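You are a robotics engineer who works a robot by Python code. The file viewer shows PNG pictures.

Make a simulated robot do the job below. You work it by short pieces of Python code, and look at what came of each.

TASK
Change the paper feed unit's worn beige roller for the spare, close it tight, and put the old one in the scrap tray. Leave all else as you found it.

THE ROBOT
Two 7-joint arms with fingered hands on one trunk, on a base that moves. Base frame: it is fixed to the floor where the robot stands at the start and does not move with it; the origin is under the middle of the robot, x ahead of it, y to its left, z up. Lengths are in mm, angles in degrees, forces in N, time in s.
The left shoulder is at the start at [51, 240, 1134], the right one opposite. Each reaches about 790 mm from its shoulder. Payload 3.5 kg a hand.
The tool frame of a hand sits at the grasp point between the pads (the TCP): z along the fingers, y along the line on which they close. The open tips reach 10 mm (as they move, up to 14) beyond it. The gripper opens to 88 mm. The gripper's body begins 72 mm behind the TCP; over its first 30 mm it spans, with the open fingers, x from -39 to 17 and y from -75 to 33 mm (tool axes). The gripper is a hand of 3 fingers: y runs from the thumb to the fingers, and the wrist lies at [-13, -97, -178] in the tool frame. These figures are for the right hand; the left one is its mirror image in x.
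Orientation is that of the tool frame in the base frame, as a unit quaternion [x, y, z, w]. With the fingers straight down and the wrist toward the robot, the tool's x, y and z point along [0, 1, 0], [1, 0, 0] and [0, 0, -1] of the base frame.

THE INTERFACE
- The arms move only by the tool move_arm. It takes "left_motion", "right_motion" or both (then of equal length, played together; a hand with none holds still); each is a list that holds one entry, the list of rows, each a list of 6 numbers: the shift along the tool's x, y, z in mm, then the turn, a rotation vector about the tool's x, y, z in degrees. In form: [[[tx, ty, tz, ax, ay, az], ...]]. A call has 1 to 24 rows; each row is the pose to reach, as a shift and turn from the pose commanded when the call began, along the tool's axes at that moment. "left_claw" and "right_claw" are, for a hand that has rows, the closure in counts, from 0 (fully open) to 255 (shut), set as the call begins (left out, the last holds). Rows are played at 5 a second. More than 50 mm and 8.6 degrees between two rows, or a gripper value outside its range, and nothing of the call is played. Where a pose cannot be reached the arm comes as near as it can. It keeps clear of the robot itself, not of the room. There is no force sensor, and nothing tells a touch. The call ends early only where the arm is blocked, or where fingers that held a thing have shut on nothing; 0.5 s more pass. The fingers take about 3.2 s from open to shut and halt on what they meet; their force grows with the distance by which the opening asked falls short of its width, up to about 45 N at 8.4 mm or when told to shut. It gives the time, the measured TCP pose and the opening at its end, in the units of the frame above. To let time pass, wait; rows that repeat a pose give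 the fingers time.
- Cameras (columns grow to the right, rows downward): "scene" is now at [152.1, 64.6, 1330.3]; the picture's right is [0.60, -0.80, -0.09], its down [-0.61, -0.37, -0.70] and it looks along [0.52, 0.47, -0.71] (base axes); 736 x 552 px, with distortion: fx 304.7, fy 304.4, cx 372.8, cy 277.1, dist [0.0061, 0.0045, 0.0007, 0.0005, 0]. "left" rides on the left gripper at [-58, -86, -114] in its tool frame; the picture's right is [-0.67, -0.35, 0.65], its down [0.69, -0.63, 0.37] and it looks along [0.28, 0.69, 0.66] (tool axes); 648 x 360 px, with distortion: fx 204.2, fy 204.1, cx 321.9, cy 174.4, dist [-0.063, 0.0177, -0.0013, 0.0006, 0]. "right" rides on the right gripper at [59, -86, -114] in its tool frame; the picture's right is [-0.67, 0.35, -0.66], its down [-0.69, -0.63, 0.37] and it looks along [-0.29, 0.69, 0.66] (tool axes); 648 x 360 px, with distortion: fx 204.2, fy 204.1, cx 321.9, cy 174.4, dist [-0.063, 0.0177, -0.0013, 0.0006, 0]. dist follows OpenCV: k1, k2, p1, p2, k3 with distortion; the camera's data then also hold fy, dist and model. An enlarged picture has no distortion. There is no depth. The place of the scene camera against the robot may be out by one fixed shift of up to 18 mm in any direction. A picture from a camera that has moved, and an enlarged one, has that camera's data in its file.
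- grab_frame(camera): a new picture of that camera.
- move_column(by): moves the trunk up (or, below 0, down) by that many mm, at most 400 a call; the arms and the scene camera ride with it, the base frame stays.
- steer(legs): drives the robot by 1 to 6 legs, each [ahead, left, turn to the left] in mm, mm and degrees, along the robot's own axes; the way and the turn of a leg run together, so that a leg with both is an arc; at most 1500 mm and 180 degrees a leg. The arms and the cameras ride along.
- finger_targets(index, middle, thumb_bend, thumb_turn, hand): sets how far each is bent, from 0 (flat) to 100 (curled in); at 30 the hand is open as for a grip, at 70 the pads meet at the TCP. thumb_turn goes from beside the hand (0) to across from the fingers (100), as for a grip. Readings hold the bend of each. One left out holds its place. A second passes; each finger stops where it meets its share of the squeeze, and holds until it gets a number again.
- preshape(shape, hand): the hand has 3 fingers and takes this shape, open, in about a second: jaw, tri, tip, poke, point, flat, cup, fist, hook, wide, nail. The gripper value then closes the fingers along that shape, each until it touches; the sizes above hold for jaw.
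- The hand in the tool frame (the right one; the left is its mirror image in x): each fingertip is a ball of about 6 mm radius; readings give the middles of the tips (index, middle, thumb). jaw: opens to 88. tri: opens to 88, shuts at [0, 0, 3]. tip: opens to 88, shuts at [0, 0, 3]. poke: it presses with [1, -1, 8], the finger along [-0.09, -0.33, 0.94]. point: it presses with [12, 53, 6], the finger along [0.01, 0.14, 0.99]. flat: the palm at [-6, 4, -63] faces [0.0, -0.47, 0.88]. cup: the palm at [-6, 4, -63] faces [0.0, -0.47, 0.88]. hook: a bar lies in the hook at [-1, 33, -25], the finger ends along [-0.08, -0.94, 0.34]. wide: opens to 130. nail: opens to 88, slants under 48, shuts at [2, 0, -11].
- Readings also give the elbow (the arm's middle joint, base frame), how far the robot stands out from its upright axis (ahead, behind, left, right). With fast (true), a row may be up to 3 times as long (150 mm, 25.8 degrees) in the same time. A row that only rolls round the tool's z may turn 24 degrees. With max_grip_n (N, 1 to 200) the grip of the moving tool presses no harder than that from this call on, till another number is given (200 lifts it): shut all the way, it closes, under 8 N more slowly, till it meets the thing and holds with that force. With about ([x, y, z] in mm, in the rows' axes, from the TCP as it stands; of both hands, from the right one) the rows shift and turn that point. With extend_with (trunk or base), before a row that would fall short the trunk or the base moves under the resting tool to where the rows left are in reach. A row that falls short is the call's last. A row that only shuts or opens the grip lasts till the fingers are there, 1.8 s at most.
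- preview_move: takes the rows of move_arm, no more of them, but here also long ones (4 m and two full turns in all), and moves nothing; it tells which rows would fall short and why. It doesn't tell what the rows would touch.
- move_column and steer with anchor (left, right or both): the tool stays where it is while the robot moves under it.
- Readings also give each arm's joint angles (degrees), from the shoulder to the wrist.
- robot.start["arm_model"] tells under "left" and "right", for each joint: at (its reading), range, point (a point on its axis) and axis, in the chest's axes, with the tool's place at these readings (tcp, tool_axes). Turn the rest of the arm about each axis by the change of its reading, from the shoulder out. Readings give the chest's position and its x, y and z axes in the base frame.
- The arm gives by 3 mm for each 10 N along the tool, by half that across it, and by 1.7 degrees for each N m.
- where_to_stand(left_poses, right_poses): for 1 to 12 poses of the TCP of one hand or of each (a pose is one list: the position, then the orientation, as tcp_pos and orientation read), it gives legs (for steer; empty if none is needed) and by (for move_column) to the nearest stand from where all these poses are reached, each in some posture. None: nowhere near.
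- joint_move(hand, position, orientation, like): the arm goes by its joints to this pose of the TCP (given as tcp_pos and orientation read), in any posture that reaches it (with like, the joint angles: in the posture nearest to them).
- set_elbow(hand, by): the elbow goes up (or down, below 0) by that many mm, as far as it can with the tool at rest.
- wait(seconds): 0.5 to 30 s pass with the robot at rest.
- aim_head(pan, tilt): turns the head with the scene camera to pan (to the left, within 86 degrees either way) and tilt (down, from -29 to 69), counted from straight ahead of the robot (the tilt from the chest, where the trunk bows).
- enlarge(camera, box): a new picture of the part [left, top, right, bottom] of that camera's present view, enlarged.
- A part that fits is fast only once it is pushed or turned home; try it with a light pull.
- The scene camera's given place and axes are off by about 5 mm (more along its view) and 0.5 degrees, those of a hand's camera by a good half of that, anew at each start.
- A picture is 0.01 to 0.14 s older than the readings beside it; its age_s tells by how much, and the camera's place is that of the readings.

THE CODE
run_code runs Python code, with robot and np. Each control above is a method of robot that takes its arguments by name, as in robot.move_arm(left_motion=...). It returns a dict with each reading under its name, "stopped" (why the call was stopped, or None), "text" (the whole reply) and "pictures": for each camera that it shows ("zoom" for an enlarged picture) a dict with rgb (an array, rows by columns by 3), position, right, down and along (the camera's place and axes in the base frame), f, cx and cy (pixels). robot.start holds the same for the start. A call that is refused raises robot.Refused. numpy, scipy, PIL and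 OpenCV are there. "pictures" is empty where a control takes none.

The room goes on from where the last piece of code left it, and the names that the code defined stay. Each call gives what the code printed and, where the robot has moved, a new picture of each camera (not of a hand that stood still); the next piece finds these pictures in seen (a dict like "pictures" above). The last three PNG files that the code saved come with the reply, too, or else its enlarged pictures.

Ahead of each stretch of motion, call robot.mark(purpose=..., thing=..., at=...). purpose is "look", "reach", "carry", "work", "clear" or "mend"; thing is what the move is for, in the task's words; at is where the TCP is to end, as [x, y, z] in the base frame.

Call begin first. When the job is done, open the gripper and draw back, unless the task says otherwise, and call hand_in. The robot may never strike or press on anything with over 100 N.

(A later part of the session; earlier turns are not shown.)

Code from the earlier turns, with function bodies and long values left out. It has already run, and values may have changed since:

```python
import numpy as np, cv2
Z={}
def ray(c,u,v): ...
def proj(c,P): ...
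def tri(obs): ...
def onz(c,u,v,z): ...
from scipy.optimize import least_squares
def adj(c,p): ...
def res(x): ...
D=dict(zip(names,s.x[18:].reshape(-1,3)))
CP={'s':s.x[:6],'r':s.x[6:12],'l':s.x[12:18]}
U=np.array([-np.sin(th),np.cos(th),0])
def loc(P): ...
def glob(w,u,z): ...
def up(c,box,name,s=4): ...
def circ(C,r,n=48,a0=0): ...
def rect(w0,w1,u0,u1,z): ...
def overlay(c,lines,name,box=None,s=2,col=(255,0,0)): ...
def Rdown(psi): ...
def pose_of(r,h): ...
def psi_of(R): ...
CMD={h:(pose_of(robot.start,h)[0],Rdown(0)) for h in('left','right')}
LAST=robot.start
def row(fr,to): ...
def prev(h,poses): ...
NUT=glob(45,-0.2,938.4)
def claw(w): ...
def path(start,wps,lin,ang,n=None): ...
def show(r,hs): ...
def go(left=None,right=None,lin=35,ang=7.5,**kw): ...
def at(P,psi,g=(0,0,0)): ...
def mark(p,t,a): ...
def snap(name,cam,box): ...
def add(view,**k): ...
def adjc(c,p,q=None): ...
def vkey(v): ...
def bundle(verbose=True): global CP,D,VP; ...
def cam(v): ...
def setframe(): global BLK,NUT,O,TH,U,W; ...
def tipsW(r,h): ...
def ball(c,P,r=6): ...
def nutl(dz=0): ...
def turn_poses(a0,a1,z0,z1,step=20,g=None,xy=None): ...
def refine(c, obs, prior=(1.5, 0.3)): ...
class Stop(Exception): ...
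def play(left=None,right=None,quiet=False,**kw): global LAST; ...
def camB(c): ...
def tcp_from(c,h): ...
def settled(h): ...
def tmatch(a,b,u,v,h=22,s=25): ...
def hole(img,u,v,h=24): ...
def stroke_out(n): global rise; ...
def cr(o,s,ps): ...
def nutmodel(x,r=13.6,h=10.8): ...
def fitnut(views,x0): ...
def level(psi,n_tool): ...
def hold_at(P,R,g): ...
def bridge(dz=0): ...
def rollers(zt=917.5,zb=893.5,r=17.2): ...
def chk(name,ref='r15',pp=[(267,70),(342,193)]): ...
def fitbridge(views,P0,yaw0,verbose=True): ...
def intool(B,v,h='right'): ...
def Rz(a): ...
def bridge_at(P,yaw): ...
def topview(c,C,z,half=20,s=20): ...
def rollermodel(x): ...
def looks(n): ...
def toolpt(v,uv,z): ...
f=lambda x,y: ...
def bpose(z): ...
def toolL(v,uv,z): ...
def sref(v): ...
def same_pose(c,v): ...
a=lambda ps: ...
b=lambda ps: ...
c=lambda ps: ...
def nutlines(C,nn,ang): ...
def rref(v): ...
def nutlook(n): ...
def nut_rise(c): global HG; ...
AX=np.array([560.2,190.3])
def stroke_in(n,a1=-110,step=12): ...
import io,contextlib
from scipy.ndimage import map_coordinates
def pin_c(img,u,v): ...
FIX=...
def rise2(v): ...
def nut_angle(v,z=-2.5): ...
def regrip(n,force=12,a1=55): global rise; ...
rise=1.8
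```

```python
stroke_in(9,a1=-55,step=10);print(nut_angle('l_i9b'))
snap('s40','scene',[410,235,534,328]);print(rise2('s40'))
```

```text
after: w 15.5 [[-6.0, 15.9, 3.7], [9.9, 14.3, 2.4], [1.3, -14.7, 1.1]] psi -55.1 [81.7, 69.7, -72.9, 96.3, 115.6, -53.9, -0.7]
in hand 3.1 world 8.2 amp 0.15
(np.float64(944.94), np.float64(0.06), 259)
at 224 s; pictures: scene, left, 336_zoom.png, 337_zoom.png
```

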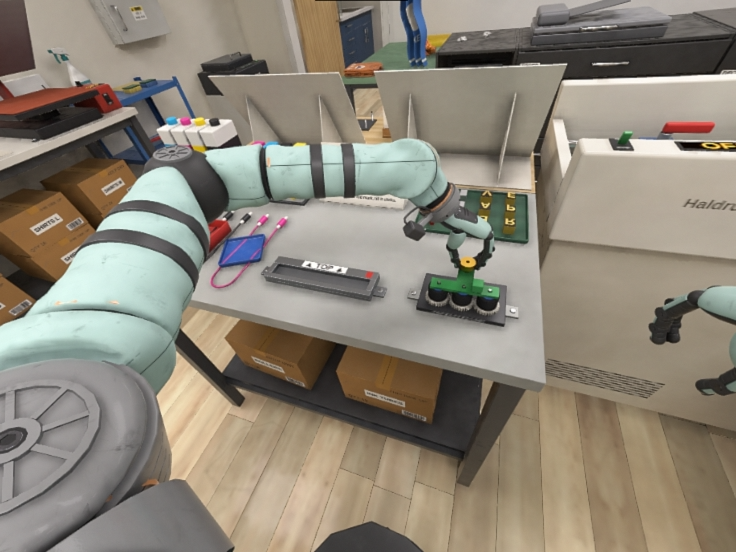

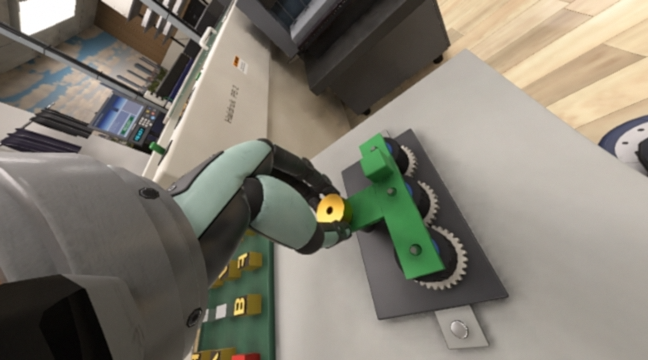

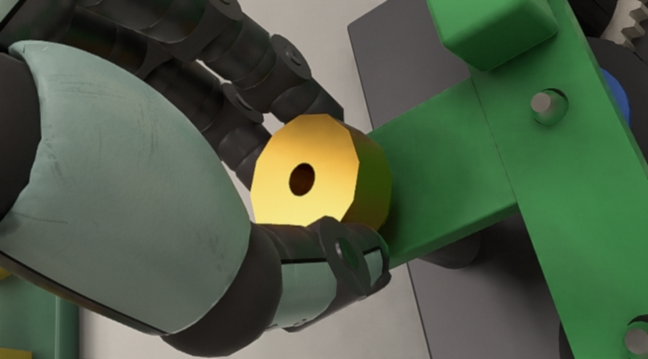

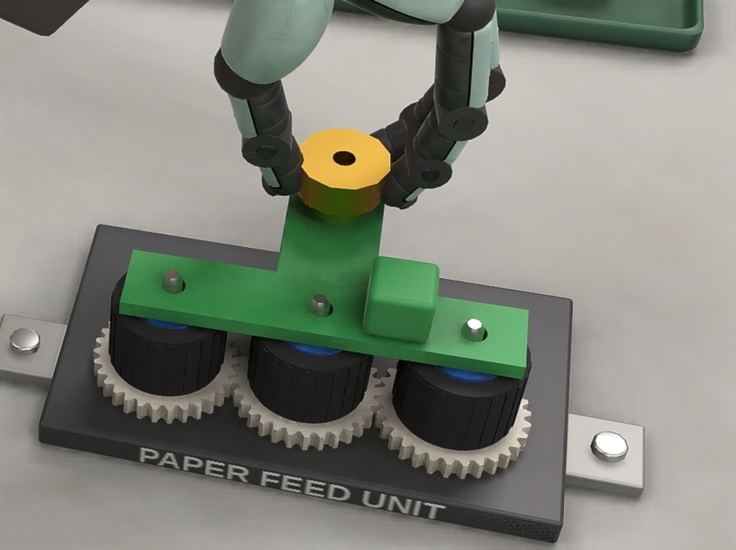

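```python
stroke_in(10,a1=-80,step=6.5);print(nut_angle('l_i10b'))
snap('s41','scene',[410,235,534,328]);print(rise2('s41'))
```

```text
after: w 15.5 [[-6.0, 15.9, 3.7], [9.9, 14.3, 2.4], [1.3, -14.7, 1.1]] psi -80.0 [79.2, 63.4, -66.8, 83.2, 137.6, -72.2, -31.4]
in hand 2.4 world 12.4 amp 0.17
(np.float64(944.91), np.float64(0.05), 258)
at 225 s; pictures: scene, left, 340_zoom.png, 341_zoom.png
```

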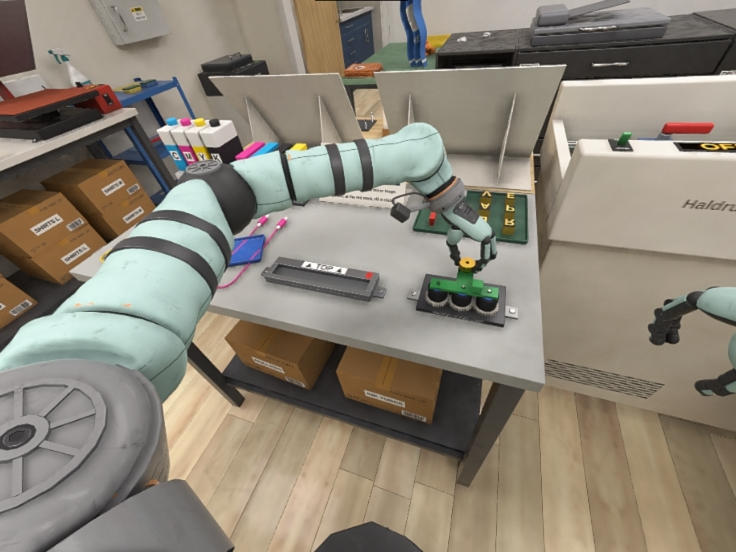

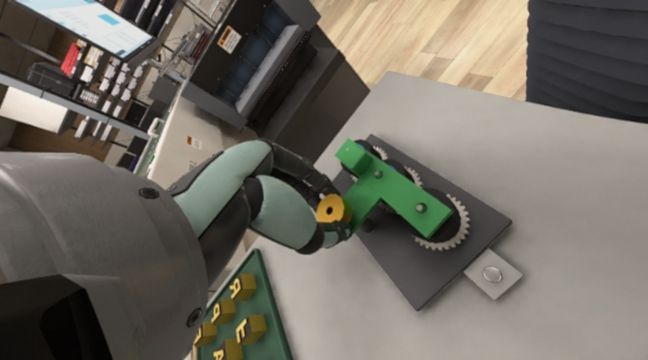

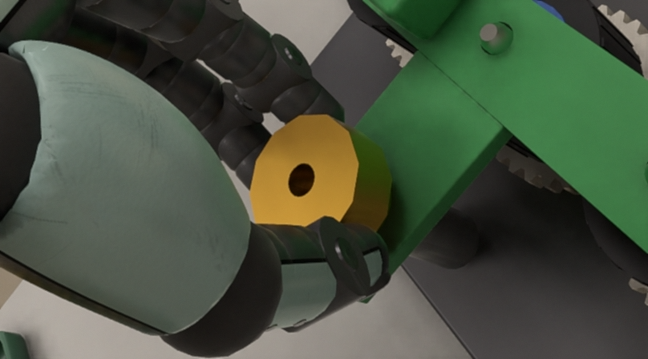

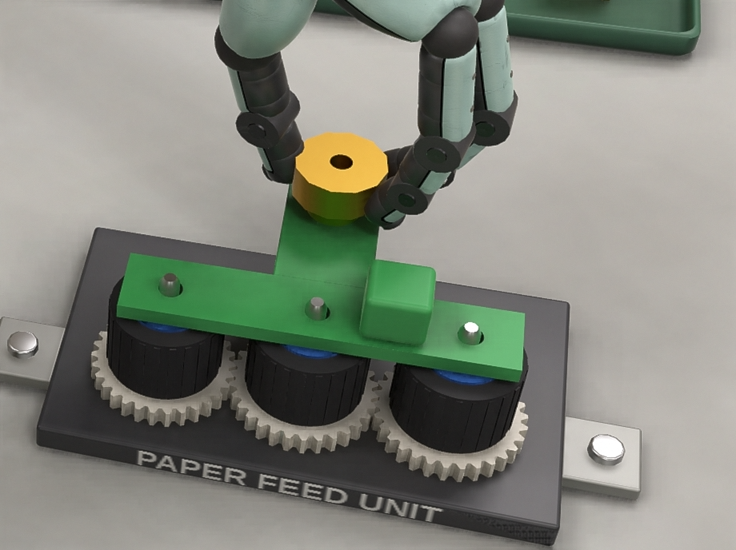

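```python
stroke_in(11,a1=-104,step=6.5);print(nut_angle('l_i11b'))
snap('s42','scene',[410,235,534,328]);print(rise2('s42'))
```

```text
after: w 15.5 [[-6.0, 15.9, 3.7], [10.5, 13.0, 3.6], [0.0, -16.0, 2.3]] psi -103.9 [80.6, 55.1, -64.3, 69.0, 151.5, -95.5, -48.4]
in hand 5.1 world 21.2 amp 0.16
(np.float64(944.79), np.float64(0.14), 256)
at 227 s; pictures: scene, left, 344_zoom.png, 345_zoom.png
```

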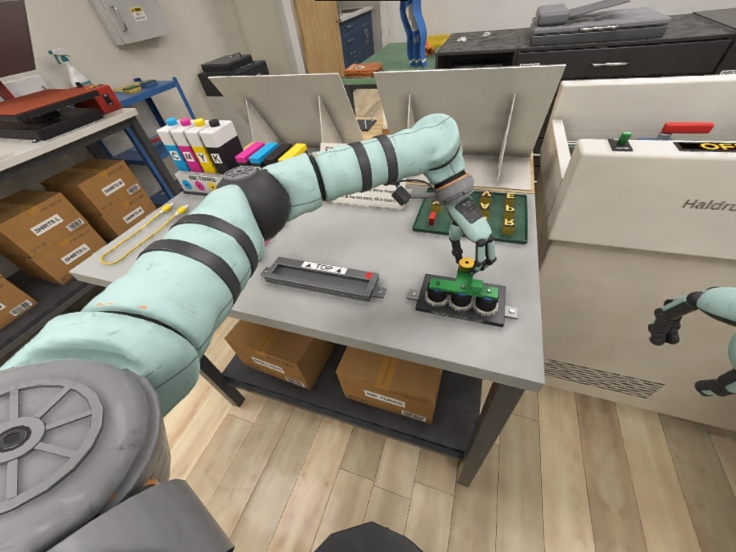

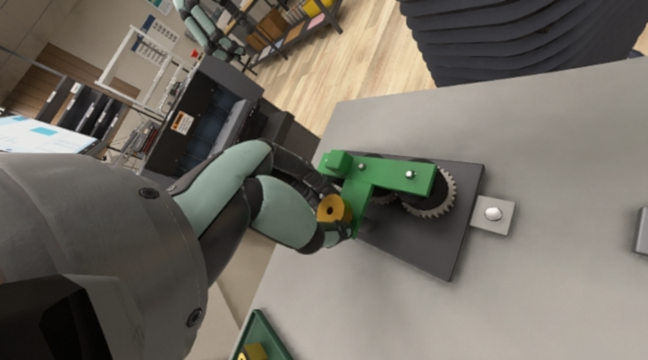

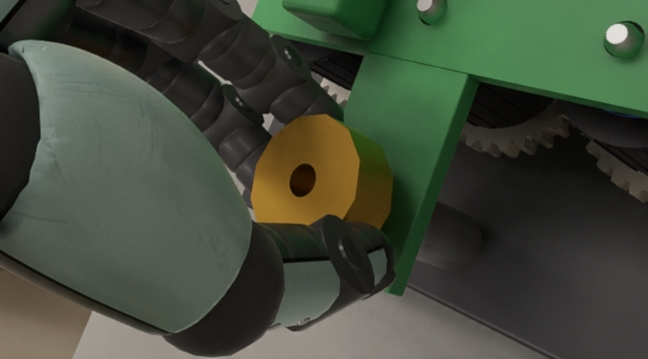

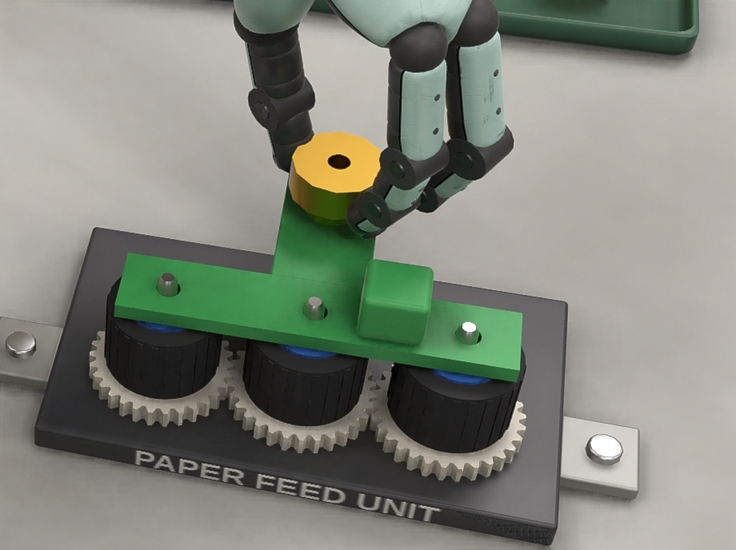

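```python
p,R=CMD['left']
t=prev('left',turn_poses(-104,-120,p[2],p[2],step=4,xy=AX));print(t)
if 'every row' in t:
    stroke_in(12,a1=-120,step=4);print(nut_angle('l_i12b'))
    snap('s43','scene',[410,235,534,328]);print(rise2('s43'))
```

```text
every row is in reach
left fingertips at the last pose, as now bent (base frame): [[546.0, 180.0, 939.0], [561.0, 174.0, 940.0], [567.0, 204.0, 941.0]]
   after: w 15.4 [[-6.0, 15.9, 3.7], [10.5, 13.0, 3.6], [-1.1, -16.4, 2.6]] psi -120.1 [81.8, 48.5, -61.8, 59.4, 157.5, -113.4, -54.7]
in hand 10.1 world 10.1 amp 0.17
(np.float64(944.74), np.float64(0.03), 261)
at 228 s; pictures: scene, left, 349_zoom.png, 350_zoom.png
```

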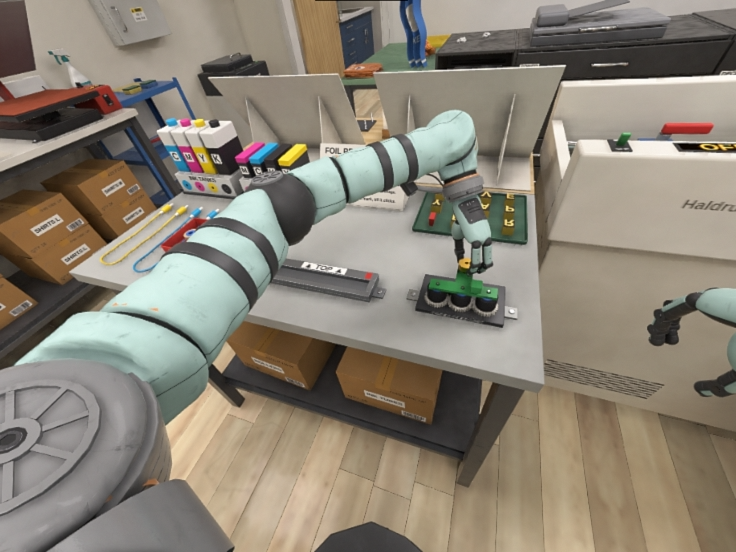

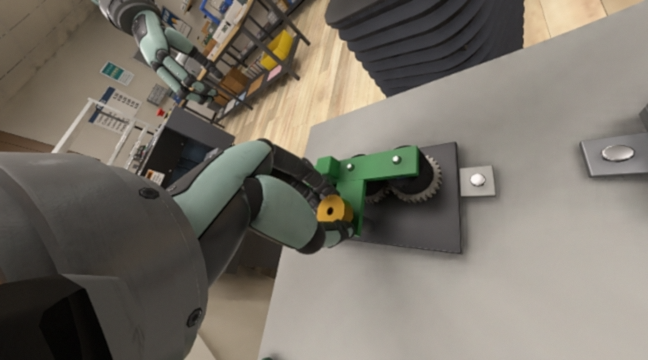

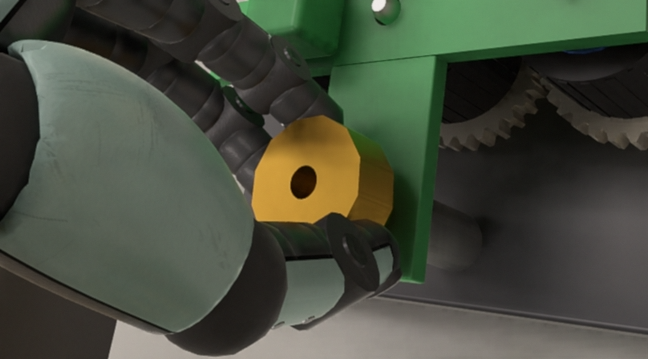

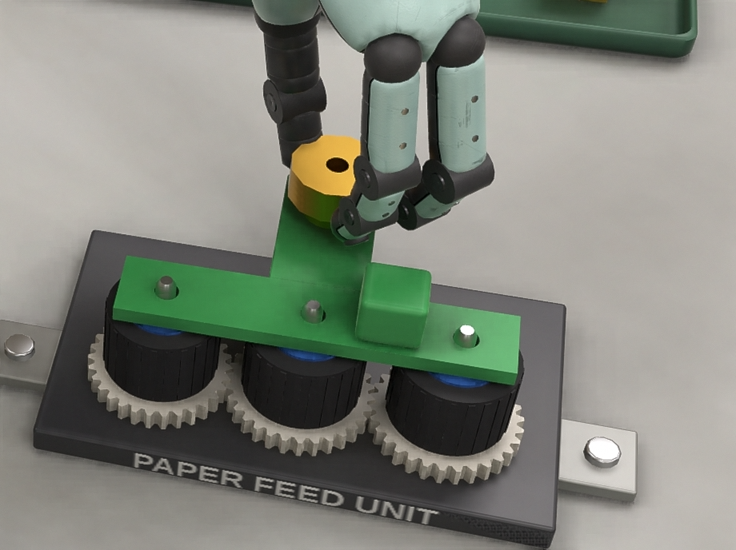

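```python
# height at the start, by the same measure
c0,c1=Z['s2'],Z['s5'];k=c1['f']/c0['f']
Z['s2w']=dict(c0,rgb=cv2.warpAffine(c0['rgb'],np.array([[k,0,c1['cx']-k*c0['cx']],[0,k,c1['cy']-k*c0['cy']]]),(736,550),flags=cv2.INTER_CUBIC),f=c1['f'],cx=c1['cx'],cy=c1['cy'])
print('start height',rise2('s2w'))
regrip(13,force=22,a1=-50)
stroke_in(13,a1=-74,step=5);print(nut_angle('l_i13b'))
snap('s44','scene',[410,235,534,328]);print(rise2('s44'))
```

```text
start height (np.float64(944.86), np.float64(0.02), 248)
13 rise before stroke -0.01 (np.float64(944.84), np.float64(0.07), 250) w 17.0 [[-6.2, 13.9, 3.9], [10.0, 14.3, 3.1], [-1.0, -16.1, 2.7]] in hand 0.0 world 10.2 amp 0.18
   after: w 16.1 [[-3.8, 15.3, 3.8], [10.3, 13.9, 3.6], [-4.1, -14.9, 1.8]] psi -73.7 [74.8, 63.4, -60.7, 86.5, 129.4, -71.2, -21.8]
in hand 11.3 world 27.8 amp 0.18
(np.float64(944.74), np.float64(-0.01), 256)
at 233 s; pictures: scene, left, 355_zoom.png, 357_zoom.png, 358_zoom.png
```

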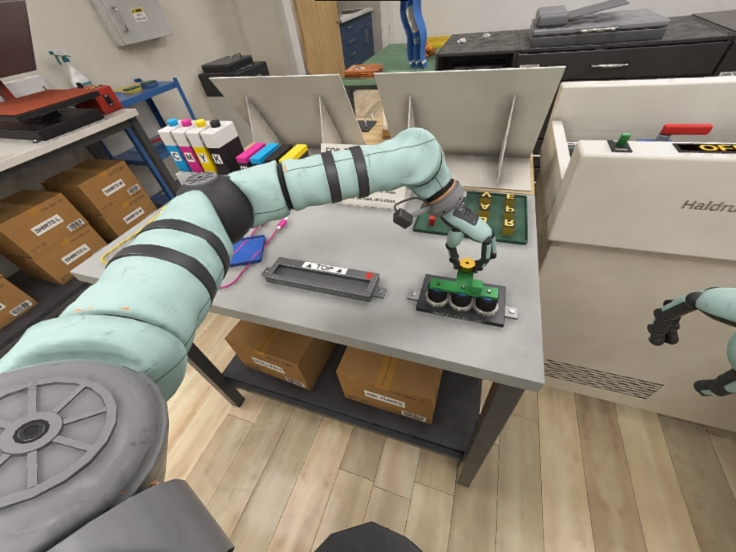

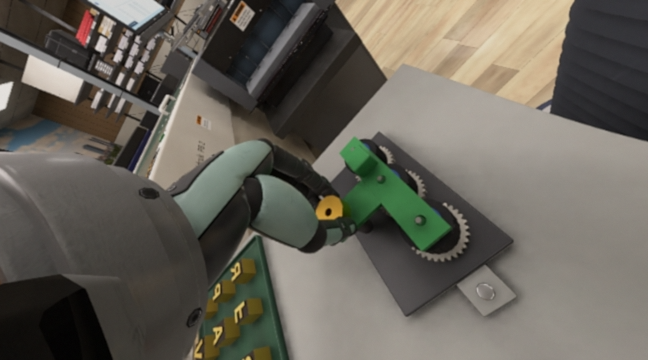

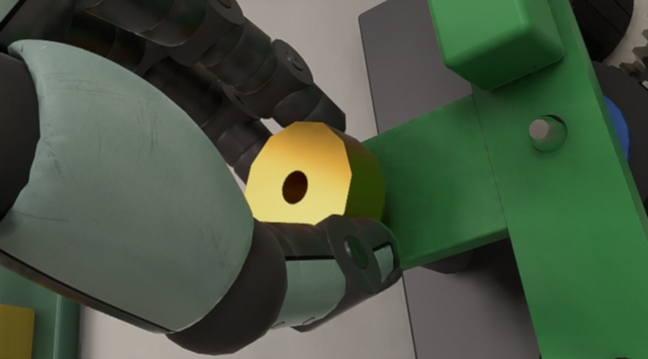

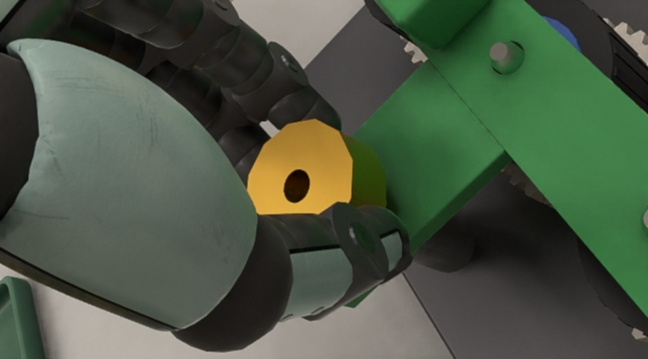

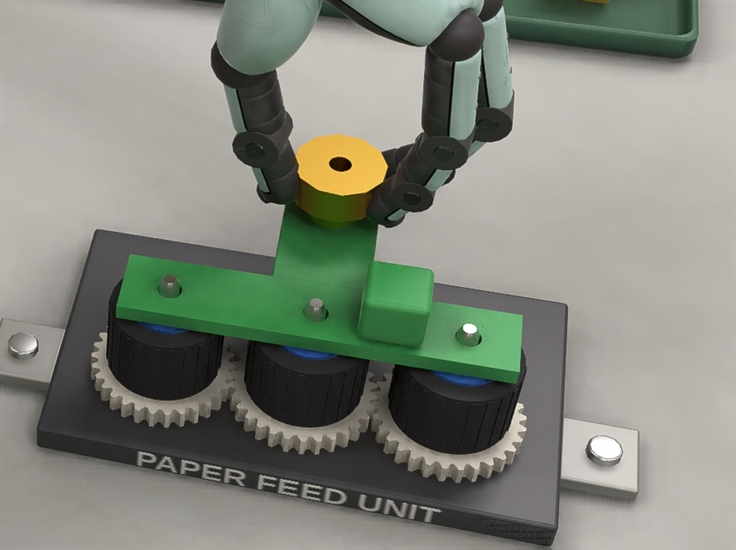

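```python
c0=Z['s_unit'];k=c1['f']/c0['f']
Z['s0w']=dict(c0,rgb=cv2.warpAffine(c0['rgb'],np.array([[k,0,c1['cx']-k*c0['cx']],[0,k,c1['cy']-k*c0['cy']]]),(736,550),flags=cv2.INTER_CUBIC),f=c1['f'],cx=c1['cx'],cy=c1['cy'])
print('start height',rise2('s0w'))
stroke_in(14,a1=-84,step=3.5);print(nut_angle('l_i14b'))
snap('s45','scene',[410,235,534,328]);print(rise2('s45'))
```

```text
start height (np.float64(944.95), np.float64(-0.01), 249)
   after: w 16.0 [[-3.8, 15.3, 3.8], [10.3, 13.9, 3.6], [-4.1, -14.9, 1.8]] psi -83.6 [75.0, 60.4, -59.0, 81.1, 136.4, -79.7, -31.2]
in hand 12.5 world 19.0 amp 0.19
(np.float64(944.62), np.float64(-0.02), 256)
at 234 s; pictures: scene, left, 361_zoom.png, 362_zoom.png
```

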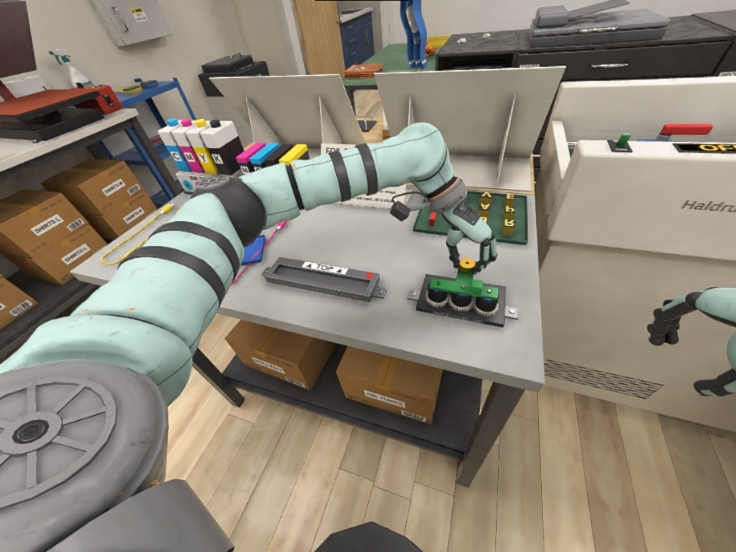

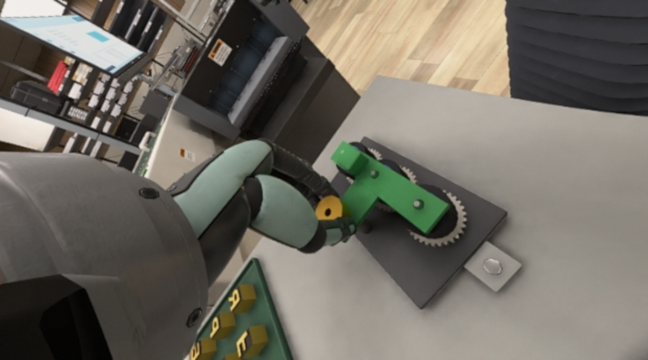

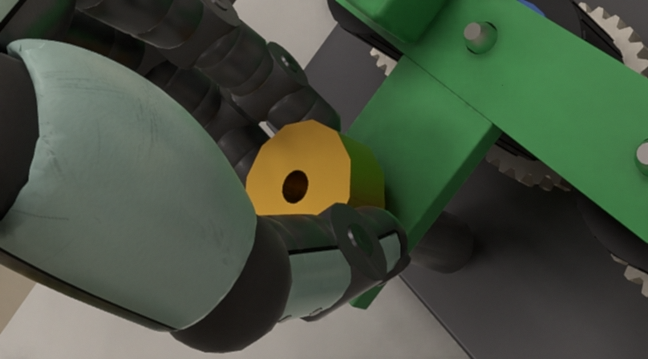

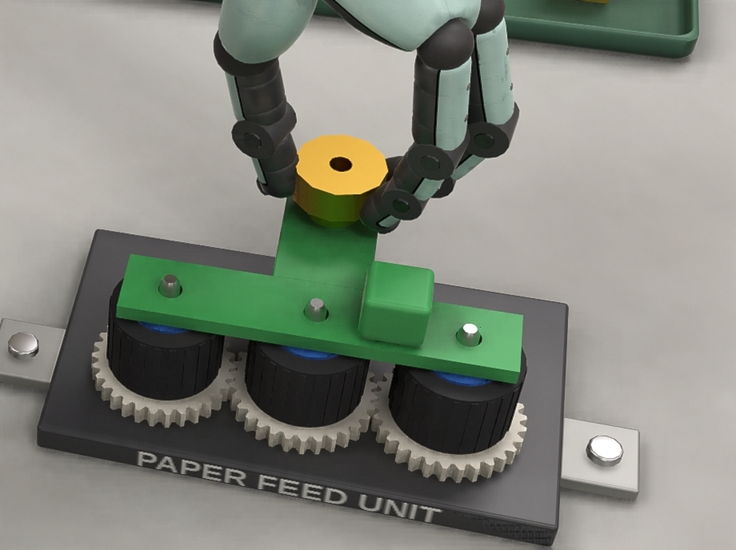

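```python
def inhand(v): return float(nut_angle(v).split()[2])
h0=inhand('l_i14b')
for n,a in((15,-101),(16,-118)):
    w=stroke_in(n,a1=a,step=4.3);h=inhand('l_i%db'%n);lag=(h-h0+5)%30-5;h0=h
    snap('s4%d'%n,'scene',[410,235,534,328]);print(nut_angle('l_i%db'%n),'lag',lag,rise2('s4%d'%n))
    if lag>11 or w<12 or LAST['left_fingertips'][2][0]<-7: break
```

```text
after: w 16.1 [[-5.8, 15.1, 3.9], [10.3, 13.9, 3.6], [1.4, -15.3, 1.5]] psi -100.4 [77.9, 55.4, -60.1, 71.4, 147.2, -94.3, -43.9]
in hand 23.9 world 13.8 amp 0.16 lag 11.399999999999999 (np.float64(944.66), np.float64(0.08), 258)
at 236 s; pictures: scene, left, 365_zoom.png, 366_zoom.png
```

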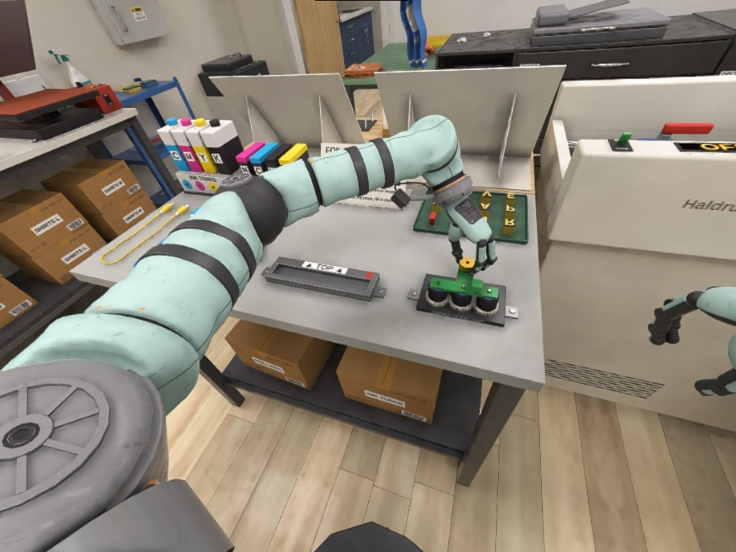

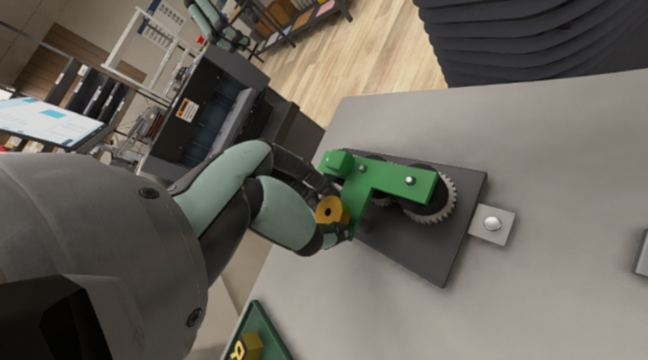

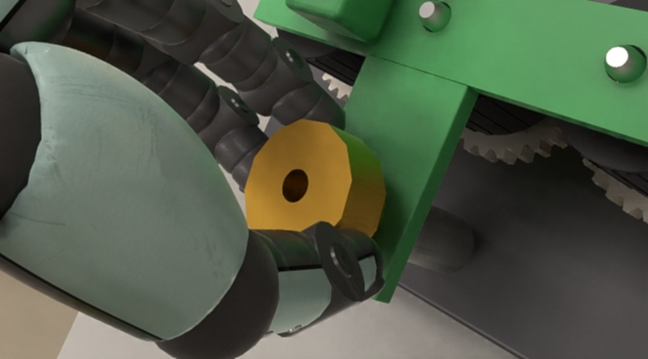

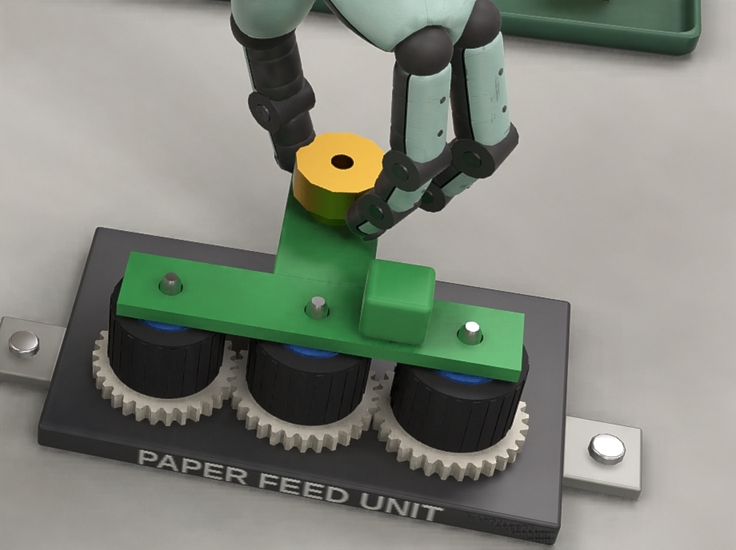

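```python
LH=at([470,400,1060],-45)
p,R=CMD['left']
up1=[(p,R),(p+[0,0,12],R),(p+[0,0,32],R)]
print(prev('left',up1+[LH]))
mark('clear','paper feed unit',LH[0])
play(left=up1,left_claw=claw(36),quiet=True)
go(left=[(p+[-10,25,65],Rdown(-93)),LH],right=[CMD['right']],left_claw=0,right_claw=0)
snap('sE','scene',[400,240,530,338]);snap('sEt','scene',[60,100,560,420]);snap('rE','right',[205,20,325,140]);
```

```text
every row is in reach
left fingertips at the last pose, as now bent (base frame): [[476.0, 384.0, 1057.0], [486.0, 396.0, 1058.0], [460.0, 411.0, 1059.0]]
t 240.6 stopped None
left tcp [ 468.3  400.9 1061.4] loc [  23.56  228.97 1061.4 ] psi -45.1 z [  0.32   0.13 -57.3 ] err [-1.7  0.9  1.4] w 82.6 tips [[-5.4, 47.8, 2.7], [9.4, 50.6, 4.0], [0.1, -50.1, 0.9]] q [69.8, 106.6, -56.3, 100.8, 146.7, -69.4, -16.9]
right tcp [ 459.5  -72.1 1021.4] loc [-136.21 -216.32 1021.4 ] psi 39.7 z [  0.21  -0.35 -57.3 ] err [-0.5 -2.1  1.4] w 87.3 tips [[5.1, 49.3, 1.7], [-9.7, 49.5, 2.6], [0.3, -49.9, 1.8]] q [104.6, 66.6, -81.9, 123.9, -121.0, 63.8, -148.2]
at 241 s; pictures: scene, right, left, 371_zoom.png, 372_zoom.png, 373_zoom.png
```

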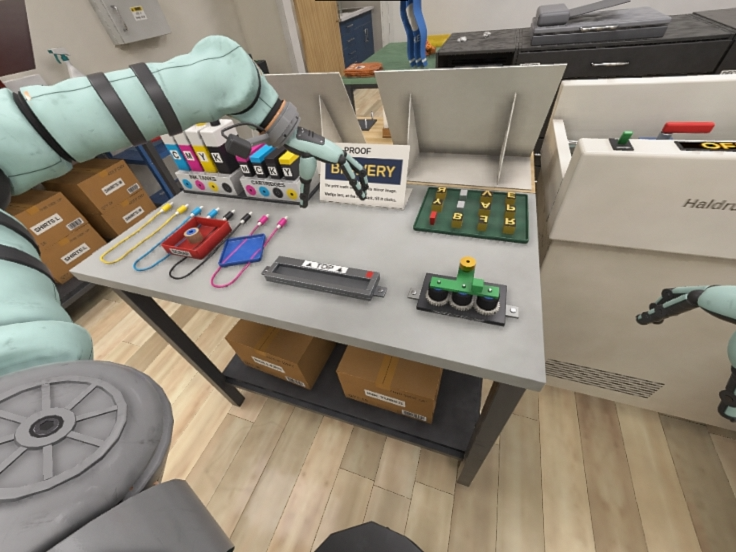

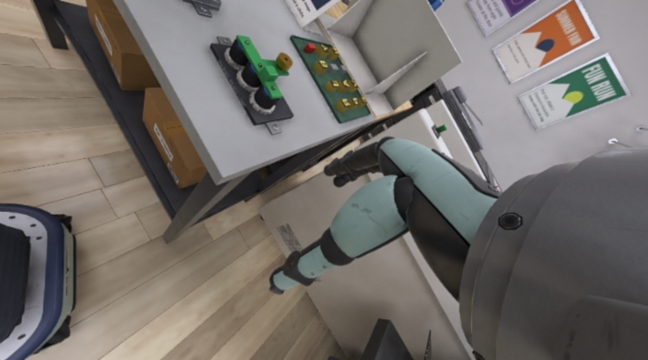

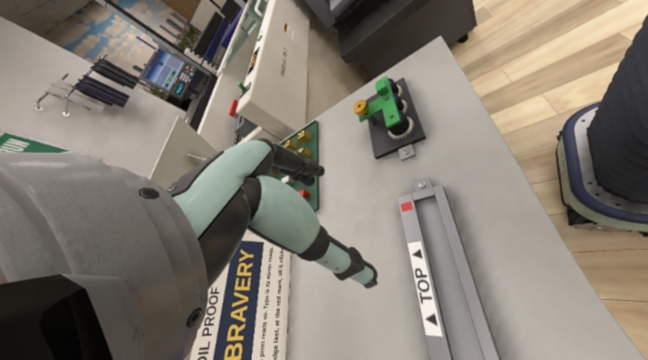

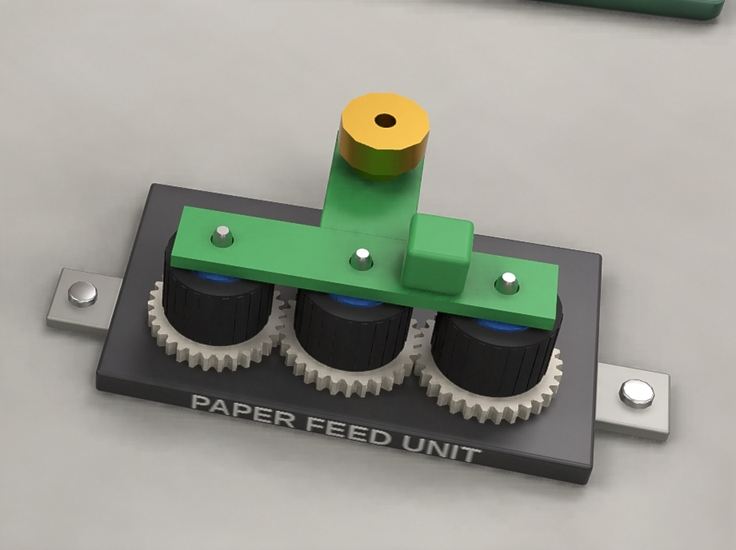

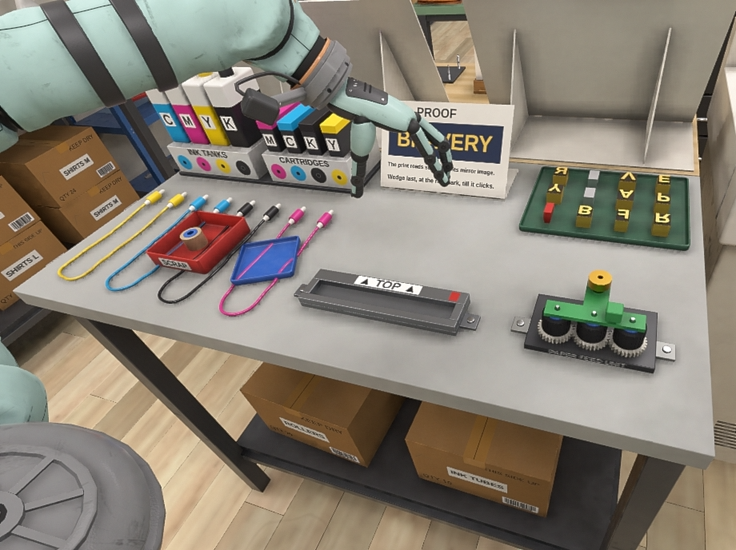

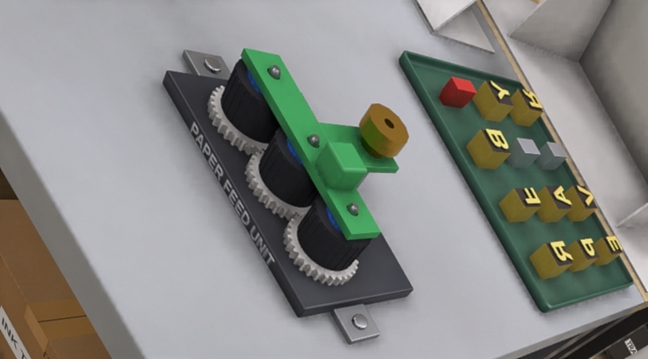

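```python
snap('sF','scene',[410,235,534,328]);print('now',rise2('sF'),'start',rise2('s2w'),rise2('s0w'))
for nm,uv in dict(nut=(388,127),pinL=(226,238),pinM=(365,261),pinR=(511,285),BL=(155,192),BR=(603,262),text=(340,435)).items(): print(nm,tmatch(Z['s_unit']['rgb'],Z['sE']['rgb'],*uv,h=14,s=14)[0])
for nm,uv in dict(nut=(364,127),pinL=(252,76),pinM=(291,144),pinR=(330,211),gBL=(254,60),gBR=(353,236),scR=(335,323)).items(): print(nm,tmatch(Z['r2']['rgb'],Z['rE']['rgb'],*uv,h=8,s=34)[0])
```

```text
now (np.float64(944.78), np.float64(-0.05), 260) start (np.float64(944.86), np.float64(0.02), 248) (np.float64(944.95), np.float64(-0.01), 249)
nut [-2.69 -5.97]
pinL [-3.1  -5.23]
pinM [-2.69 -5.52]
pinR [-2.14 -5.83]
BL [-2.83 -5.05]
BR [-1.34 -5.7 ]
text [-2.47 -4.84]
nut [25.28 -4.1 ]
pinL [24.64 -4.2 ]
pinM [24.91 -3.74]
pinR [25.42 -3.19]
gBL [24.02 -4.82]
gBR [25.97 -3.1 ]
scR [25.6  -2.63]
at 241 s; pictures: 375_zoom.png
```

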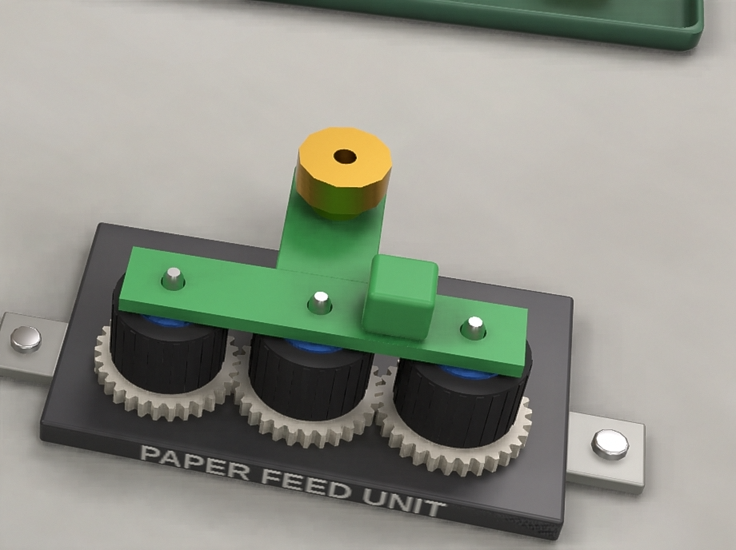

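Request:
hand_in()

```text
Handed in.
```

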